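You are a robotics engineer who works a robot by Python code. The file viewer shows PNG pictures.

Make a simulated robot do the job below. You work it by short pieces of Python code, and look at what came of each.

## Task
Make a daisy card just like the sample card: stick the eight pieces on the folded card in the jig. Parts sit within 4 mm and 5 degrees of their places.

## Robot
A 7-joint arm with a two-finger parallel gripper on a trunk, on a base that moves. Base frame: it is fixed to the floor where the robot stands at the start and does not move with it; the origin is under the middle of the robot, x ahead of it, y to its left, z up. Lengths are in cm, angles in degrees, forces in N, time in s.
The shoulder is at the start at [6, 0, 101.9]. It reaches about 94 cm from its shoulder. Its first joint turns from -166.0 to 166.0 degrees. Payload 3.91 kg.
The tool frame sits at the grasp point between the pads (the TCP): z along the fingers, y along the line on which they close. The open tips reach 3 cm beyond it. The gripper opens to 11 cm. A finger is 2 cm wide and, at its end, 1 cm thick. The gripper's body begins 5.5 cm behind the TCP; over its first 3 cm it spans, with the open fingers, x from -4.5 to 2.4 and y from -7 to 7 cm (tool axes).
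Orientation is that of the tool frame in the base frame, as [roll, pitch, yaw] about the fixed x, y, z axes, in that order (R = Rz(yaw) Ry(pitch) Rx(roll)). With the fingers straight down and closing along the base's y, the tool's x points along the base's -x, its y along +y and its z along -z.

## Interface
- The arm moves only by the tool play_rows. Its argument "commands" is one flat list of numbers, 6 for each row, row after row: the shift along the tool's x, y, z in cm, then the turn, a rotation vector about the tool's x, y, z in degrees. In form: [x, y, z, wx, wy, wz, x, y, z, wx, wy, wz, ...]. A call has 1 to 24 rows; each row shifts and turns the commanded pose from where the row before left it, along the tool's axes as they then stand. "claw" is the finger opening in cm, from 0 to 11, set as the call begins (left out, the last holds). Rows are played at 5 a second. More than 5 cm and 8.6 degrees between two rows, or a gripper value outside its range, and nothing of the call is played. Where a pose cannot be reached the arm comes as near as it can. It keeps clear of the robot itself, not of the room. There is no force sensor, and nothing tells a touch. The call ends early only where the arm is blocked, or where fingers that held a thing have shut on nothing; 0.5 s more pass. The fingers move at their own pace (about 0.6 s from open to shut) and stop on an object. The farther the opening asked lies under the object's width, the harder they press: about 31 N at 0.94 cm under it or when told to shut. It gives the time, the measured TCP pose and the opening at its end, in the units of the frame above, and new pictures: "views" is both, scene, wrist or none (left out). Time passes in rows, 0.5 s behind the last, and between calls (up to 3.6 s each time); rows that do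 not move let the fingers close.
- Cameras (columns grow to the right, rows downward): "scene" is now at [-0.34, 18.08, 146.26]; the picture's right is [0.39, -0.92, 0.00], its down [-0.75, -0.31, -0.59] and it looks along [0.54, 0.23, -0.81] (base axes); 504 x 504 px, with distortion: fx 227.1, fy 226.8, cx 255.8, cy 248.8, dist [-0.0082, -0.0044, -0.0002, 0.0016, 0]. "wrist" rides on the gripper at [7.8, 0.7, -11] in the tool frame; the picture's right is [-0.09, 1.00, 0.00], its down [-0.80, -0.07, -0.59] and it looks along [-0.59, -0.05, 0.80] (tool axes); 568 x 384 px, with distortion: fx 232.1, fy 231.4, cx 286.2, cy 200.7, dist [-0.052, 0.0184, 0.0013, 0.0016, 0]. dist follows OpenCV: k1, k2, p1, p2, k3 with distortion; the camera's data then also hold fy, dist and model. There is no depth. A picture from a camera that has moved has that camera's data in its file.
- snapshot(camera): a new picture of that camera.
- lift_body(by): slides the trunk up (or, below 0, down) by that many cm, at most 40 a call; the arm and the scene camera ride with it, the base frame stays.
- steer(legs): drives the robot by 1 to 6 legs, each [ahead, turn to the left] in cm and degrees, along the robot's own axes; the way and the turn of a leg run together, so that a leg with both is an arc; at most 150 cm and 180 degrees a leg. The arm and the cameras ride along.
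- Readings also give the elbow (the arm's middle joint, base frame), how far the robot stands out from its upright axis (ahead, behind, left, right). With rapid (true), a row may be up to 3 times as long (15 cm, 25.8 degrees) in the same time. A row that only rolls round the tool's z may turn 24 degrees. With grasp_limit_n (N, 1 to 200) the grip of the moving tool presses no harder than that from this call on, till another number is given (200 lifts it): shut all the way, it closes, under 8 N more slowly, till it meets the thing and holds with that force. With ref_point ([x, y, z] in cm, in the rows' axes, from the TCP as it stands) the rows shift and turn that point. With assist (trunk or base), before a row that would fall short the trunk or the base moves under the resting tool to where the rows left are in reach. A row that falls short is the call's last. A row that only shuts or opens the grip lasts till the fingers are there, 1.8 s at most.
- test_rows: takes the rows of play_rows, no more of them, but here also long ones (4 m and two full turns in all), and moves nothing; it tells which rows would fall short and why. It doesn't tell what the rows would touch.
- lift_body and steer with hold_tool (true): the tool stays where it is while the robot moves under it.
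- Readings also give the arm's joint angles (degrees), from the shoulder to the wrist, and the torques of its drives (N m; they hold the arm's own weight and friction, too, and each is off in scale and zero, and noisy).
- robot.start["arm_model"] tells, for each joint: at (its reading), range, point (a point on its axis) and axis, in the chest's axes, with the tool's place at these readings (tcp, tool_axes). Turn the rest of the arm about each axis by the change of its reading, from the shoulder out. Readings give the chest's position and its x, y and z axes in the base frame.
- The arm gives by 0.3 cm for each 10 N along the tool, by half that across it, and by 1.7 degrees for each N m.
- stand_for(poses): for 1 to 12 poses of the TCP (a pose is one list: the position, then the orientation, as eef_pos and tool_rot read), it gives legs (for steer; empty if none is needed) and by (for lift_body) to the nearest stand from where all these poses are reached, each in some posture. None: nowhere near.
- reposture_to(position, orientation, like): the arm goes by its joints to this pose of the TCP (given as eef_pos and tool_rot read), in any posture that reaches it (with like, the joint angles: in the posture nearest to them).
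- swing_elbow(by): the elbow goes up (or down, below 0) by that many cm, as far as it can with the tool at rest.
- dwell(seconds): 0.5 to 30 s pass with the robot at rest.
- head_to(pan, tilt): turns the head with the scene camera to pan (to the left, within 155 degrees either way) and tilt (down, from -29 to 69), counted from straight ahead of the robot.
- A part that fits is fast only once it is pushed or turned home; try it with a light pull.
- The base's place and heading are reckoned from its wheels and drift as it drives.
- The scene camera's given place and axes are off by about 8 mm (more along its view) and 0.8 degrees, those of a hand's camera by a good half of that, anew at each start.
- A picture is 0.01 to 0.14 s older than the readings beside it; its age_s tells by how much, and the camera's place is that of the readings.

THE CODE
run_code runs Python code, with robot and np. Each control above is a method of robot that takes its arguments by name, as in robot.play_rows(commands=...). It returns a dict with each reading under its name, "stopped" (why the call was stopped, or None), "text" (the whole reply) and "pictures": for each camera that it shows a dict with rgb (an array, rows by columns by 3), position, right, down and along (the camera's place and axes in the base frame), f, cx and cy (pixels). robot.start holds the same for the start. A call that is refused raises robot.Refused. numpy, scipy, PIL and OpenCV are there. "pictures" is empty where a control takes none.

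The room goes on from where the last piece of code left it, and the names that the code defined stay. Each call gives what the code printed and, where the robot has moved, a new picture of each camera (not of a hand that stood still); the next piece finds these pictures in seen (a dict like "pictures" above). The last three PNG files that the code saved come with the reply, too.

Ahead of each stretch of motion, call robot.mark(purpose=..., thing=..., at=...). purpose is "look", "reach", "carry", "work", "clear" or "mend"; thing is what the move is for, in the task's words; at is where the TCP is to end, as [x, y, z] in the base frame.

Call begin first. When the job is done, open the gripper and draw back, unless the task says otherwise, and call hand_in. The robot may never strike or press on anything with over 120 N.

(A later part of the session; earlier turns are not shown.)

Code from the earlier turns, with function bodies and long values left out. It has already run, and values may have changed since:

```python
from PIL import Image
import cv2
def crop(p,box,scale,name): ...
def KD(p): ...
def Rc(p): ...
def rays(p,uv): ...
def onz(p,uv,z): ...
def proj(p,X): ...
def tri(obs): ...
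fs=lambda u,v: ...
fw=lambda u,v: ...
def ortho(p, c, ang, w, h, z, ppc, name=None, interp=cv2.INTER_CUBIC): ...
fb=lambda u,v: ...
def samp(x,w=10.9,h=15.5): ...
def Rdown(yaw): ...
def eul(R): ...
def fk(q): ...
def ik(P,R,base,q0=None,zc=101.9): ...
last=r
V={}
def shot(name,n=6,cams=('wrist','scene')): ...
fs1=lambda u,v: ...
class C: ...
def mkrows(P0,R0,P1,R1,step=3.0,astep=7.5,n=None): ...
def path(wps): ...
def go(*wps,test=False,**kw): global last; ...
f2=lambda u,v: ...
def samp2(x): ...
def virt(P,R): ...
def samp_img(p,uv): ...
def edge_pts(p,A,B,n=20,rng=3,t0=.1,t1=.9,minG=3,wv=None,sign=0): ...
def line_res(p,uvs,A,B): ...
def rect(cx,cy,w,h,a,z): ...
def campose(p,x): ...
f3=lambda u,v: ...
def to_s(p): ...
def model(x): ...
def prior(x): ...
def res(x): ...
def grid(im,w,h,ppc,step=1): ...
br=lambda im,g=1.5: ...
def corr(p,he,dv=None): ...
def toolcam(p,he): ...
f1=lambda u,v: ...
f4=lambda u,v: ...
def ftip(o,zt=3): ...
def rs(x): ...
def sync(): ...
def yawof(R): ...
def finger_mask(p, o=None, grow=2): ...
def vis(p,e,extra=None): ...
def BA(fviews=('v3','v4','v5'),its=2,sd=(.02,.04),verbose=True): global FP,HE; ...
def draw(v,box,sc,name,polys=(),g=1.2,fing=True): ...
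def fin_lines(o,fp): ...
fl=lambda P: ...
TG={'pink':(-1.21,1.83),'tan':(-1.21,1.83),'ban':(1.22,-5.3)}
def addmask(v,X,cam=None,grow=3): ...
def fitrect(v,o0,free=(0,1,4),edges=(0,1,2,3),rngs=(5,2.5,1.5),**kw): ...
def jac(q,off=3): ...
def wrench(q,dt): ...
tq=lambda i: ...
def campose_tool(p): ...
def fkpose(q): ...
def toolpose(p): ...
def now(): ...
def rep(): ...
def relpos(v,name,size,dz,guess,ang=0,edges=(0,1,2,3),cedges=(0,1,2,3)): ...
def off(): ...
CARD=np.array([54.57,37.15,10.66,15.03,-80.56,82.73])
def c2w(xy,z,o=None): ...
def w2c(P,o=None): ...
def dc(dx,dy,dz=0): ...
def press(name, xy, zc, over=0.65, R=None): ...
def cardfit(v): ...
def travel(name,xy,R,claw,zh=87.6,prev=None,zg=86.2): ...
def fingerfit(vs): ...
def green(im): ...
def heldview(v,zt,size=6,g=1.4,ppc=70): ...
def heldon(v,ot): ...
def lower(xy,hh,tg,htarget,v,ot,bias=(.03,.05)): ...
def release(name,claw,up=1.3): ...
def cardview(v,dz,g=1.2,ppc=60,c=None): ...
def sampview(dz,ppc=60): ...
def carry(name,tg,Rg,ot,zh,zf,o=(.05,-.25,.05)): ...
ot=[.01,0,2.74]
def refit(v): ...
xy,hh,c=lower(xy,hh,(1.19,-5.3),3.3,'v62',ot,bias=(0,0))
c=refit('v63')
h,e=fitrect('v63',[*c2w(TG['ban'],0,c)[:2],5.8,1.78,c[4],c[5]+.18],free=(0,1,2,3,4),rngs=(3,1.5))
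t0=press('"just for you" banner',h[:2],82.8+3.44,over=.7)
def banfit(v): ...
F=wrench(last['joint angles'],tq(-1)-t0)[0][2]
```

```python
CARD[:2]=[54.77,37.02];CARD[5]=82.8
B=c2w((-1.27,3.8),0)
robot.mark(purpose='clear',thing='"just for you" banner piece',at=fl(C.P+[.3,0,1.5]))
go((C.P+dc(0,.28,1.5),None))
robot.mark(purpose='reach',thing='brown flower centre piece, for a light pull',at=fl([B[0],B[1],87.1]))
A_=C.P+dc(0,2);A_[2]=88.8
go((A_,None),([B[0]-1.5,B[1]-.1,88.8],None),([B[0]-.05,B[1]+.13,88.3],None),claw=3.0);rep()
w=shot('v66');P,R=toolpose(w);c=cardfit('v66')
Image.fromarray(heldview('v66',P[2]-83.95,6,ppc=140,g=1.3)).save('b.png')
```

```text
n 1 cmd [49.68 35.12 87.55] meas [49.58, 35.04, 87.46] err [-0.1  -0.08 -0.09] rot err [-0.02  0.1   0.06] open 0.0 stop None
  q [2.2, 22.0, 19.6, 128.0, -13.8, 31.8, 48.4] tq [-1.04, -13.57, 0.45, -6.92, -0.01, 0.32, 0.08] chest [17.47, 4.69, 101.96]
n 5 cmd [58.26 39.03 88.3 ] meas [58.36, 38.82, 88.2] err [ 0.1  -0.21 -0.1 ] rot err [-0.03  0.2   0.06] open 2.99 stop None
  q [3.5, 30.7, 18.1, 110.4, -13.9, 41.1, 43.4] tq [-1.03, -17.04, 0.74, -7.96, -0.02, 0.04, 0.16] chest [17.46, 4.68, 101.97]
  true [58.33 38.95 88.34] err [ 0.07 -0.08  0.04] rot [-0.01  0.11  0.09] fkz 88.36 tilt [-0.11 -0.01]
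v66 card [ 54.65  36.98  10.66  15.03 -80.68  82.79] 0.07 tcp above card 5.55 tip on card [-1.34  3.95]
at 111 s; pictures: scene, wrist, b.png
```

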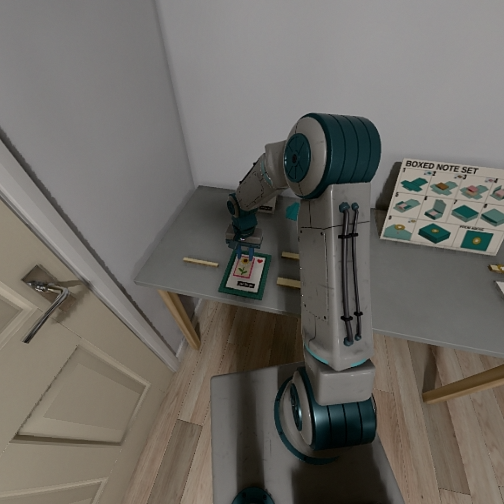

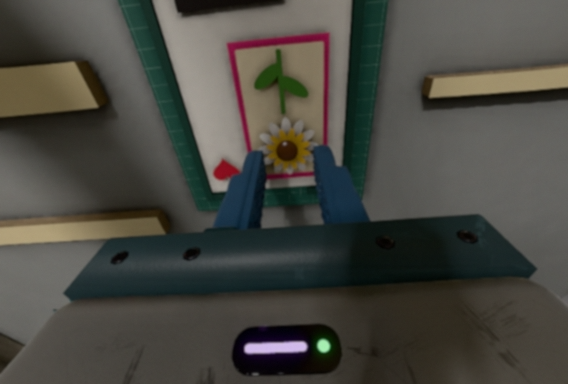

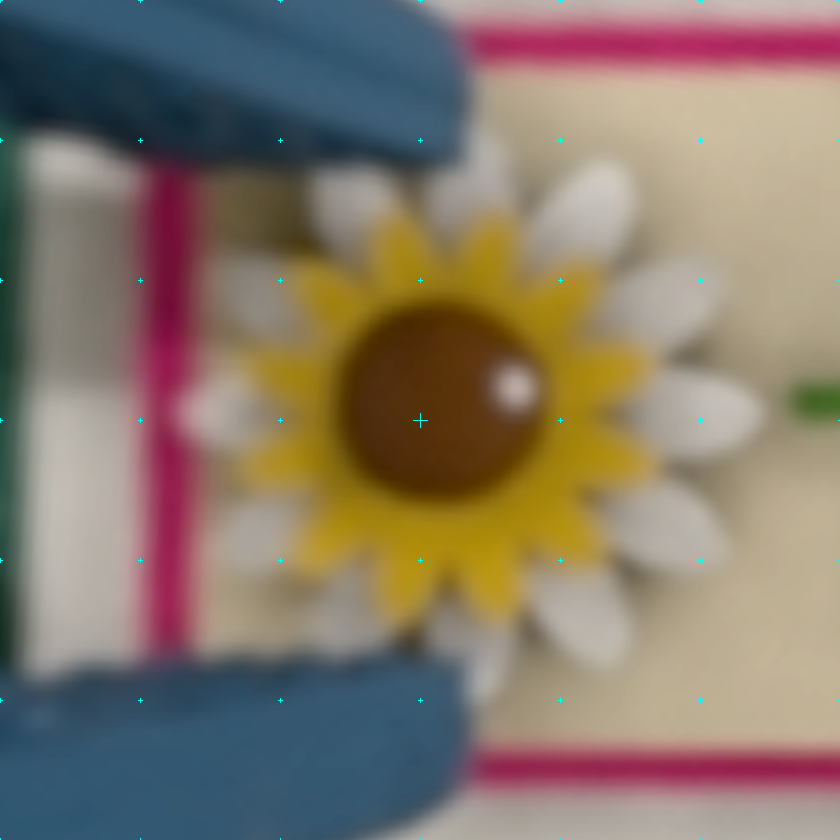

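```python
go((C.P+dc(.11,-.16,4.26-5.55),None,dict(n=3)));rep()
w=shot('v67');P,R=toolpose(w);c=cardfit('v67');tip=w2c(P+3.3*R[:,2],c)
ims=[heldview('v67',P[2]-83.95,6,ppc=100,g=1.3)]
if abs(tip[0]+1.23)<.09 and 4.14<P[2]-c[5]<4.42:
    go((C.P,None),claw=0,grasp_limit_n=3);rep();shot('v68');cardfit('v68');ims.append(heldview('v68',P[2]-83.95,6,ppc=100,g=1.3))
Image.fromarray(np.hstack(ims)).save('b.png')
```

```text
n 3 cmd [58.12 38.89 87.01] meas [57.93, 38.79, 87.08] err [-0.19 -0.1   0.07] rot err [-0.02  0.1   0.06] open 2.99 stop None
  q [4.1, 31.9, 18.8, 111.2, -15.6, 39.3, 44.8] tq [-0.96, -17.1, 0.89, -7.95, 0.05, 0.17, 0.12] chest [17.47, 4.68, 101.96]
  true [58.19 38.8  87.13] err [ 0.07 -0.09  0.12] rot [0.01 0.04 0.09] fkz 87.14 tilt [-0.04  0.01]
v67 card [ 54.66  36.99  10.66  15.03 -80.64  82.82] 0.07 tcp above card 4.31 tip on card [-1.22  3.78]
n 1 cmd [58.12 38.89 87.01] meas [57.98, 38.78, 86.88] err [-0.14 -0.11 -0.13] rot err [-0.02  0.1   0.06] open 1.42 stop None
  q [4.0, 32.0, 18.7, 111.1, -15.6, 39.3, 44.9] tq [-0.69, -16.93, 0.97, -8.15, 0.04, 0.17, 0.11] chest [17.47, 4.68, 101.96]
  true [58.24 38.83 87.05] err [ 0.12 -0.06  0.04] rot [-0.02  0.02  0.07] fkz 87.09 tilt [-0.02 -0.02]
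v68 card [ 54.71  36.99  10.66  15.03 -80.59  82.81] 0.07 tcp above card 4.24 tip on card [-1.24  3.78]
at 114 s; pictures: scene, wrist, b.png
```

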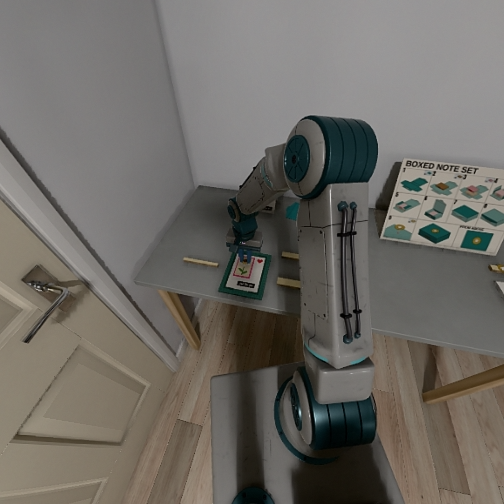

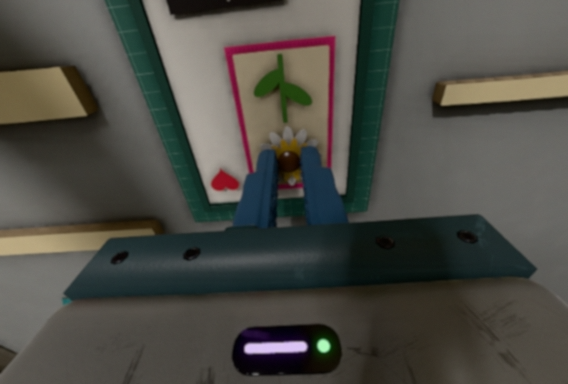

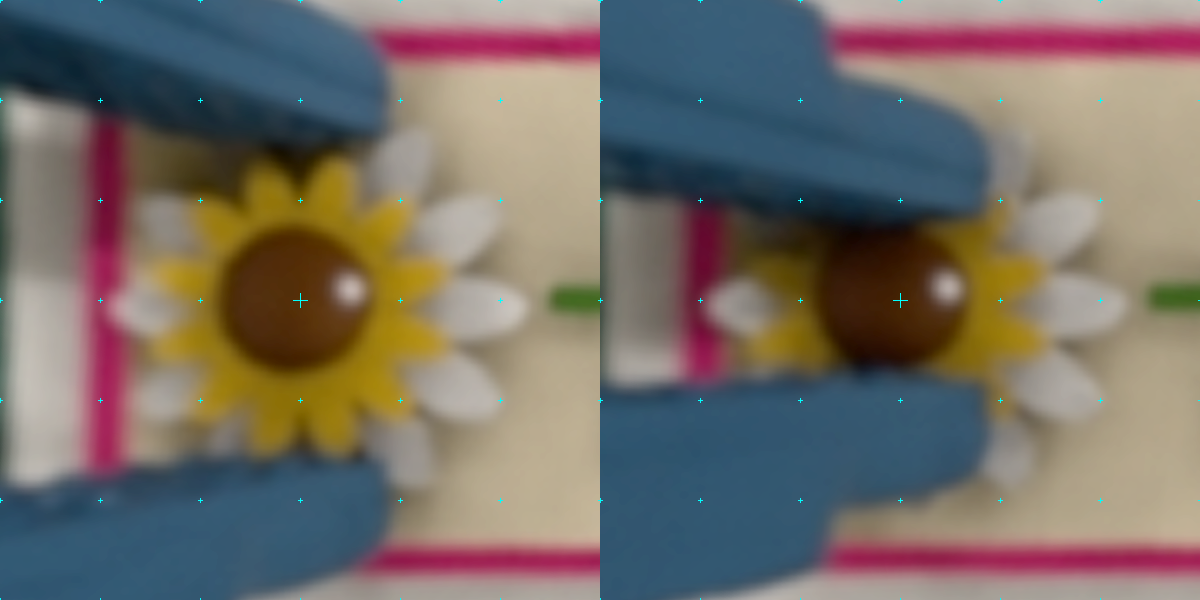

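```python
robot.mark(purpose='work',thing='light pull on the flower to check that the layers stick',at=fl(C.P+[0,0,.3]))
go((C.P+[0,0,.25],None,dict(n=2)));rep();shot('v69');cardfit('v69')
def flow(va,vb,pts,r=9):
    a=cv2.cvtColor(V[va]['rgb'],cv2.COLOR_RGB2GRAY);b=cv2.cvtColor(V[vb]['rgb'],cv2.COLOR_RGB2GRAY)
    p=np.array(list(pts.values()),np.float32).reshape(-1,1,2)
    q,st_,_=cv2.calcOpticalFlowPyrLK(a,b,p,None,winSize=(2*r+1,2*r+1),maxLevel=1)
    for k,d in zip(pts,(q-p).reshape(-1,2)): print(k,d)
PT={'rail L':(88,95),'rail R':(436,90),'rail L2':(155,228),'mat corner':(194,214),'mat corner2':(360,211),'card corner':(214,200),'heart':(225,180),'leaf':(305,98),'leaf2':(260,90),'pink c1':(229,50),'pink c2':(331,41),'white':(288,131),'brown':(289,160),'banner':(174,13)}
flow('v68','v69',PT,6)
a=[np.array(Image.fromarray(br(V[v]['f32'],1.4)).crop((130,0,410,230)).resize((700,575),Image.BICUBIC)) for v in ('v68','v69') ]
Image.fromarray(np.hstack(a)).save('a.png')
d=np.clip(128+4*(V['v69']['f32']-V['v68']['f32']),0,255).astype(np.uint8);crop(d,(0,0,568,240),2.4,'b.png')
```

```text
n 2 cmd [58.12 38.89 87.26] meas [58.11, 38.75, 87.05] err [-0.01 -0.14 -0.21] rot err [-0.02  0.1   0.06] open 1.43 stop None
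  q [4.0, 31.8, 18.8, 111.1, -15.5, 39.5, 44.8] tq [-0.35, -17.18, 1.12, -8.27, 0.06, 0.3, 0.09] chest [17.46, 4.68, 101.96]
  true [58.21 38.87 87.25] err [ 0.09 -0.02 -0.01] rot [-0.02  0.04  0.07] fkz 87.26 tilt [-0.04 -0.02]
v69 card [ 54.73  37.04  10.66  15.03 -80.64  82.96] 0.19 tcp above card 4.29 tip on card [-1.24  3.72]
rail L [ -78.11 -102.82]
rail R [-1.84 -0.31]
rail L2 [ 1.6 -1. ]
mat corner [ 1.47 -1.37]
mat corner2 [-0.83 -1.65]
card corner [-0.36  0.81]
heart [0.08 0.32]
leaf [-0.31 -0.13]
leaf2 [ 0.41 -0.23]
pink c1 [0.45 0.11]
pink c2 [-0.34  0.12]
white [ 0.04 -0.28]
brown [0.03 0.15]
banner [0.81 0.28]
at 115 s; pictures: scene, wrist, a.png, b.png
```

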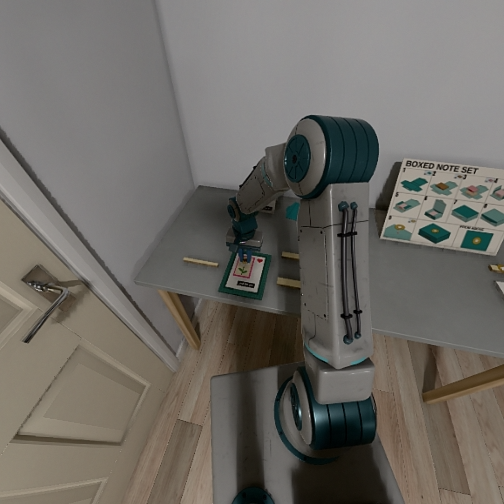

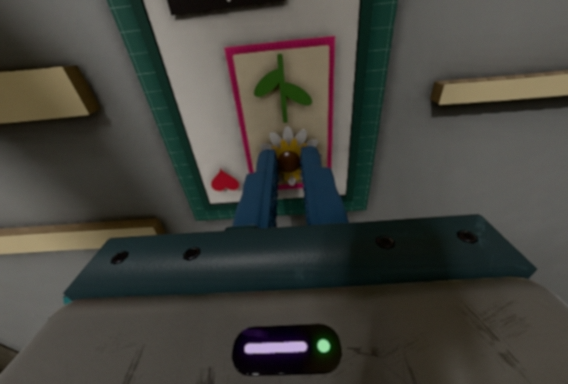

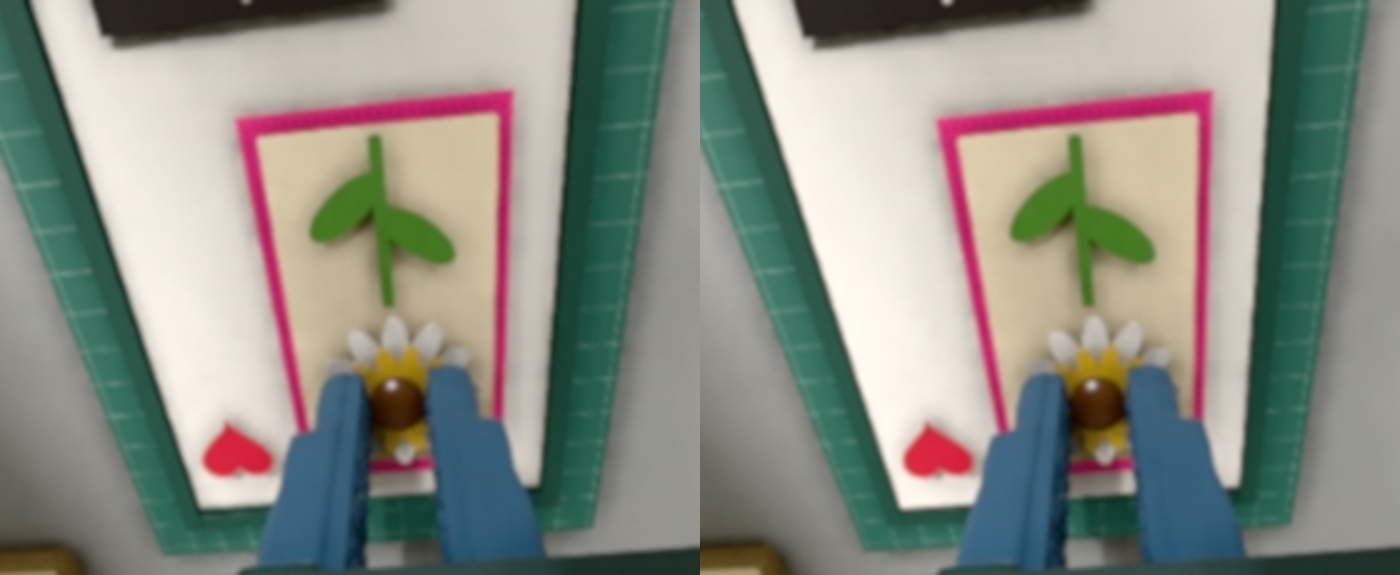

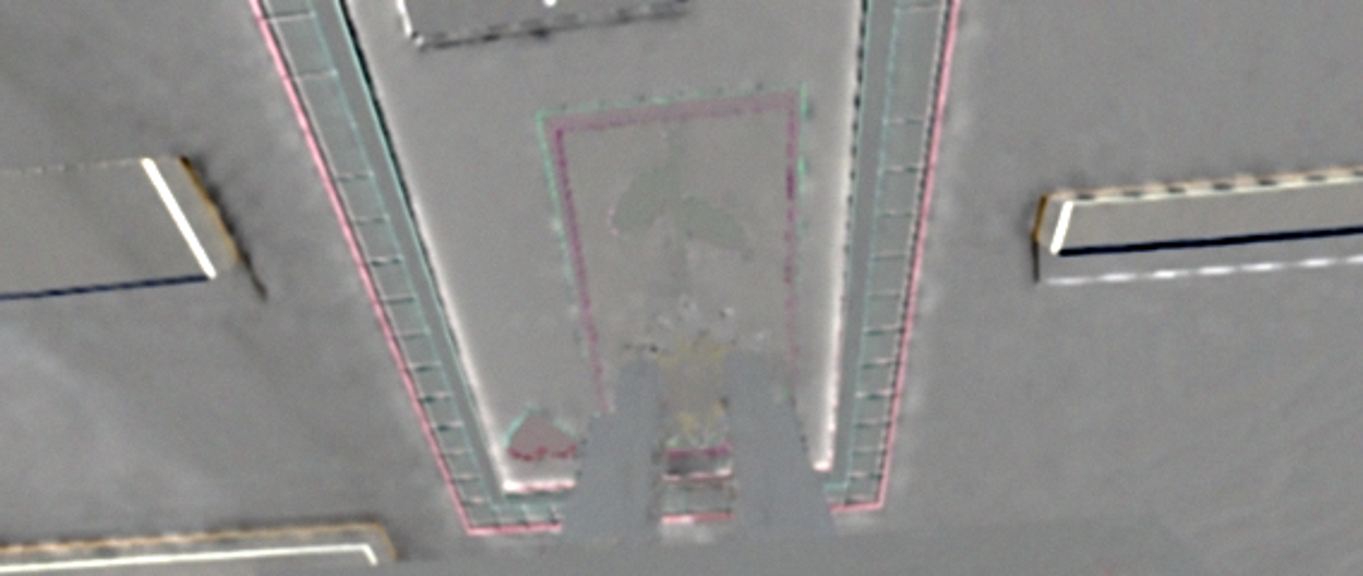

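```python
go((C.P+[0,0,-.25],None,dict(n=2)));rep();shot('v70');cardfit('v70')
robot.mark(purpose='clear',thing='finished daisy card',at=[56.5,37,100])
go((C.P,None),(C.P+[0,0,2],None),claw=3.2)
go(([56.5,37,100],None),claw=11,grasp_limit_n=200);rep()
shot('v71',n=10);c=cardfit('v71')
Image.fromarray(np.hstack([cardview('v71',.3,c=c),sampview(.3)])).save('a.png')
p,e=fitrect('v71',[*c2w((-1.2,1.89),0,c)[:2],5.83,9.26,c[4],c[5]+.18],free=(0,1,2,3,4),rngs=(2,1.5),wv=np.array([0,1,0.]),sign=1);print('pink',w2c(p,c),p[4]-c[4])
p,e=fitrect('v71',[*c2w((-1.2,1.78),0,c)[:2],5.07,8.37,c[4],c[5]+.44],free=(0,1,2,3,4),rngs=(2,1.5),wv=np.array([0,1,0.]),sign=-1);print('tan',w2c(p,c),p[4]-c[4])
p,e=fitrect('v71',[*c2w((1.15,-5.3),0,c)[:2],5.78,1.76,c[4],c[5]+.18],free=(0,1,2,3,4),rngs=(2,1.5),wv=np.array([0,1,0.]),sign=1);print('banner',w2c(p,c),p[4]-c[4])
Image.fromarray(np.hstack([cardview('v71',.8,c=c),sampview(.8)])).save('b.png')
crop(V['v71_s'],(150,150,400,320),5,'c.png')
```

```text
n 2 cmd [58.12 38.89 87.01] meas [58.19, 38.65, 86.85] err [ 0.07 -0.24 -0.16] rot err [-0.02  0.1   0.06] open 1.43 stop None
  q [4.0, 31.9, 18.7, 111.4, -15.6, 39.1, 44.8] tq [-1.02, -17.1, 0.91, -6.76, 0.02, 0.39, 0.13] chest [17.48, 4.69, 101.96]
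  true [58.16 38.75 87.02] err [ 0.04 -0.14  0.01] rot [0.01 0.01 0.09] fkz 87.04 tilt [-0.01  0.01]
v70 card [ 54.65  36.93  10.66  15.03 -80.6   82.77] 0.1 tcp above card 4.25 tip on card [-1.22  3.76]
n 2 cmd [58.12 38.89 89.01] meas [57.98, 38.77, 88.97] err [-0.14 -0.12 -0.04] rot err [-0.   -0.    0.06] open 3.26 stop None
  q [4.4, 29.7, 19.4, 110.8, -14.5, 41.7, 44.1] tq [-0.93, -16.38, 0.95, -8.52, 0.1, 0.31, 0.07] chest [17.48, 4.69, 101.96]
n 4 cmd [ 56.5  37.  100. ] meas [56.28, 36.77, 99.96] err [-0.22 -0.23 -0.04] rot err [ 0.05 -0.3   0.06] open 10.97 stop None
  q [8.4, 16.3, 22.2, 110.0, -7.5, 54.9, 37.9] tq [-0.86, -13.67, 0.61, -10.34, 0.0, 0.3, 0.14] chest [17.48, 4.69, 101.96]
  true [ 56.38  36.75 100.04] err [-0.12 -0.25  0.04] rot [ 0.09 -0.21  0.09] fkz 100.05 tilt [0.21 0.09]
v71 card [ 54.71  36.94  10.66  15.03 -80.59  82.72] 0.15 tcp above card 17.33 tip on card [0.45 1.63]
pink [-1.22  1.86] 0.15318256805691988
tan [-1.22  1.74] -0.0031193517318683917
banner [ 1.15 -5.3 ] 0.6183112102248316
at 118 s; pictures: scene, wrist, a.png, b.png, c.png
```

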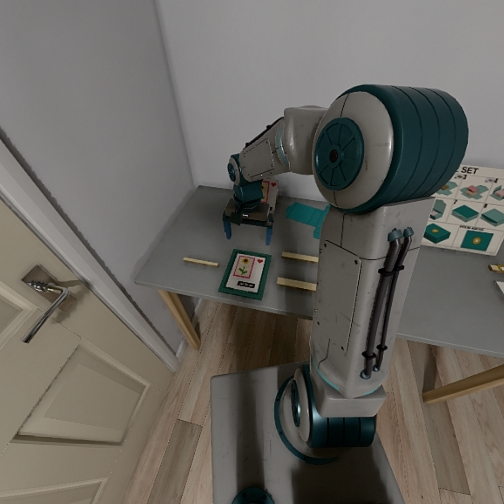

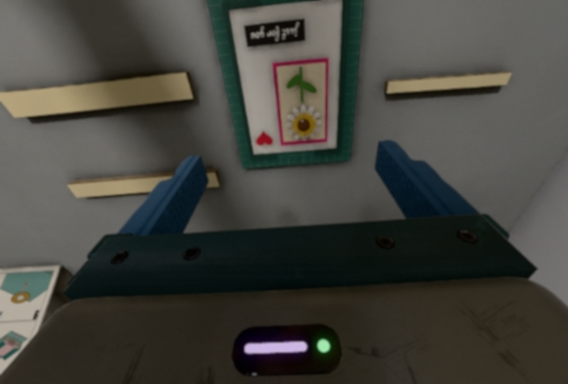

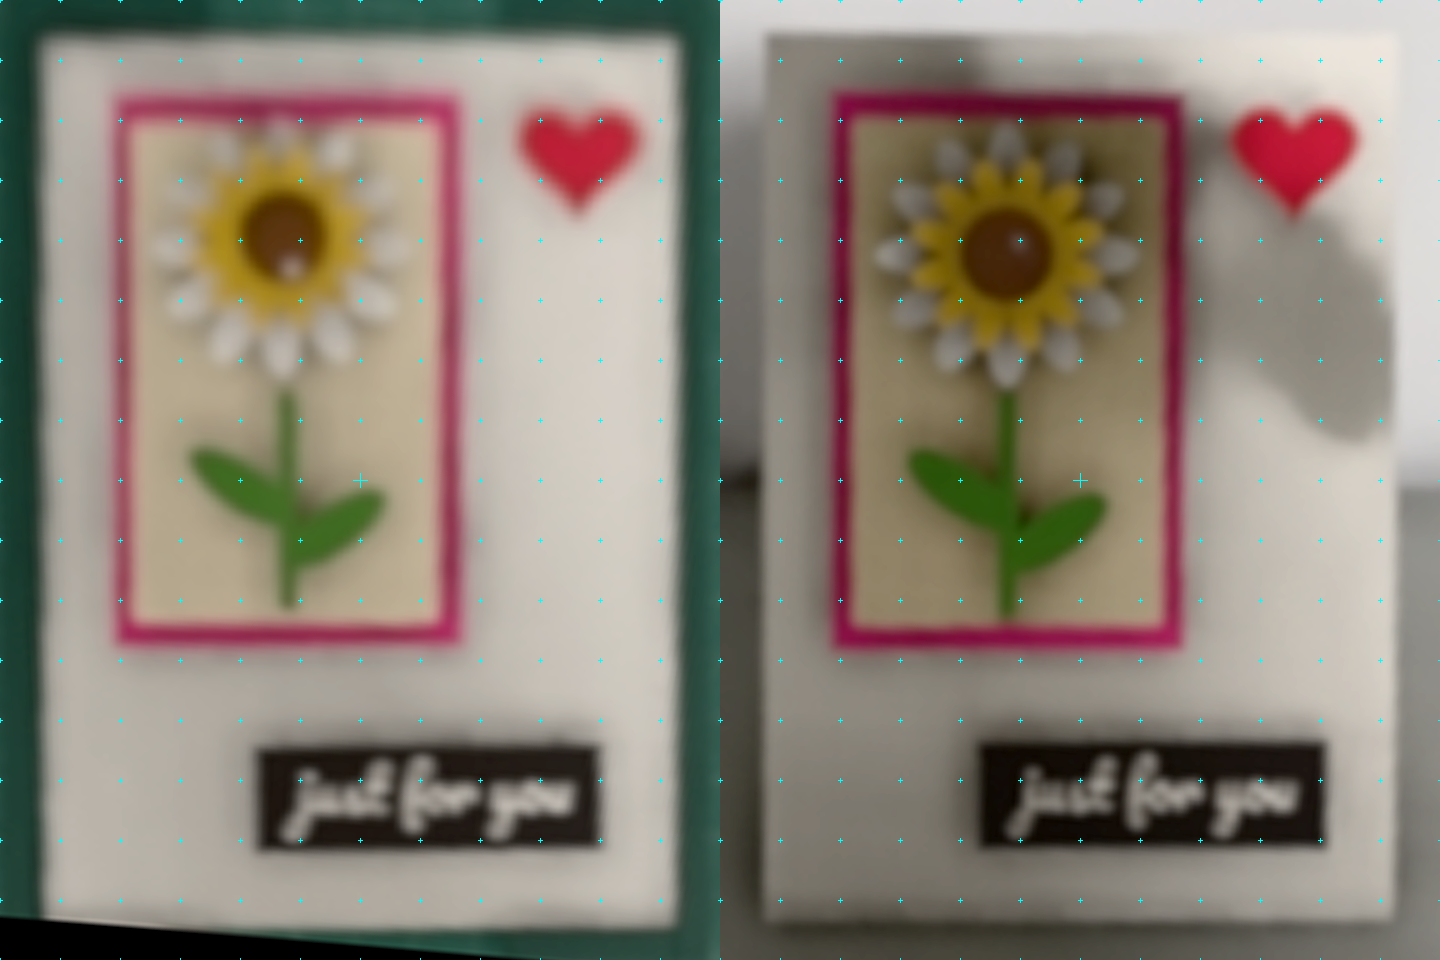

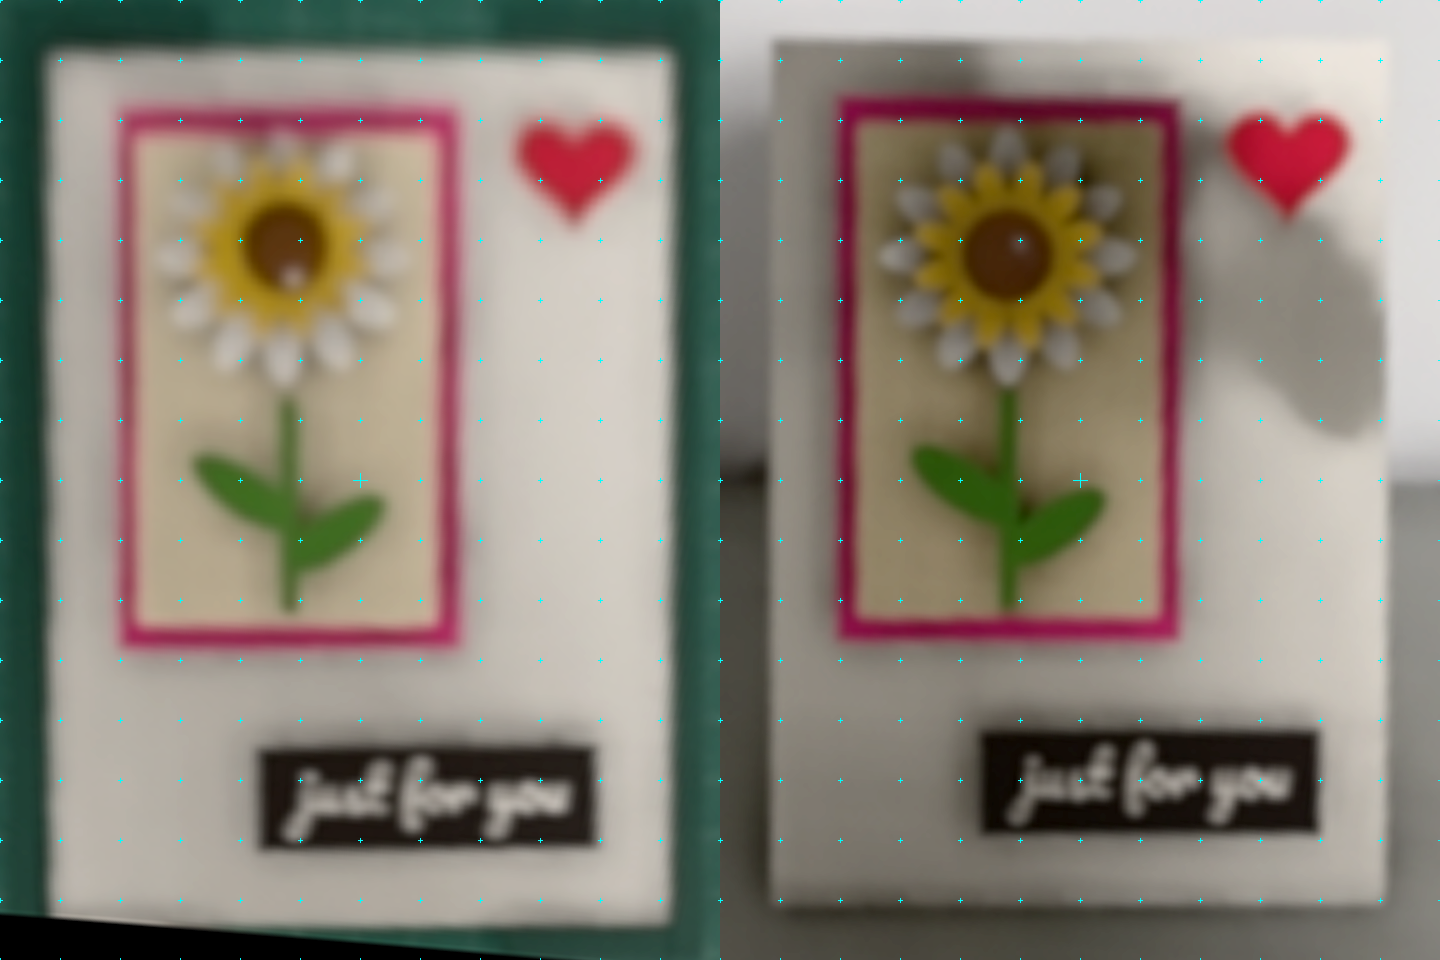

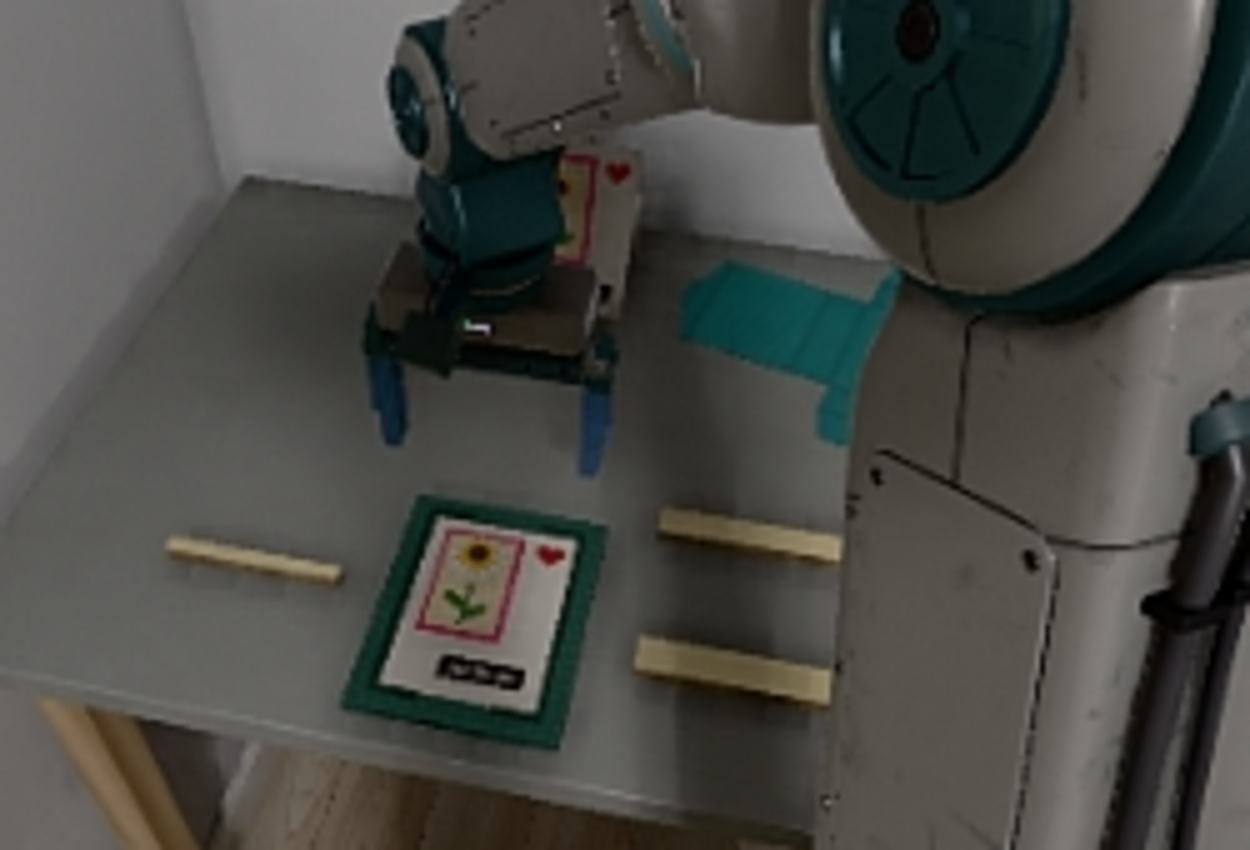

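Request:
hand_in()

```text
Handed in.
```

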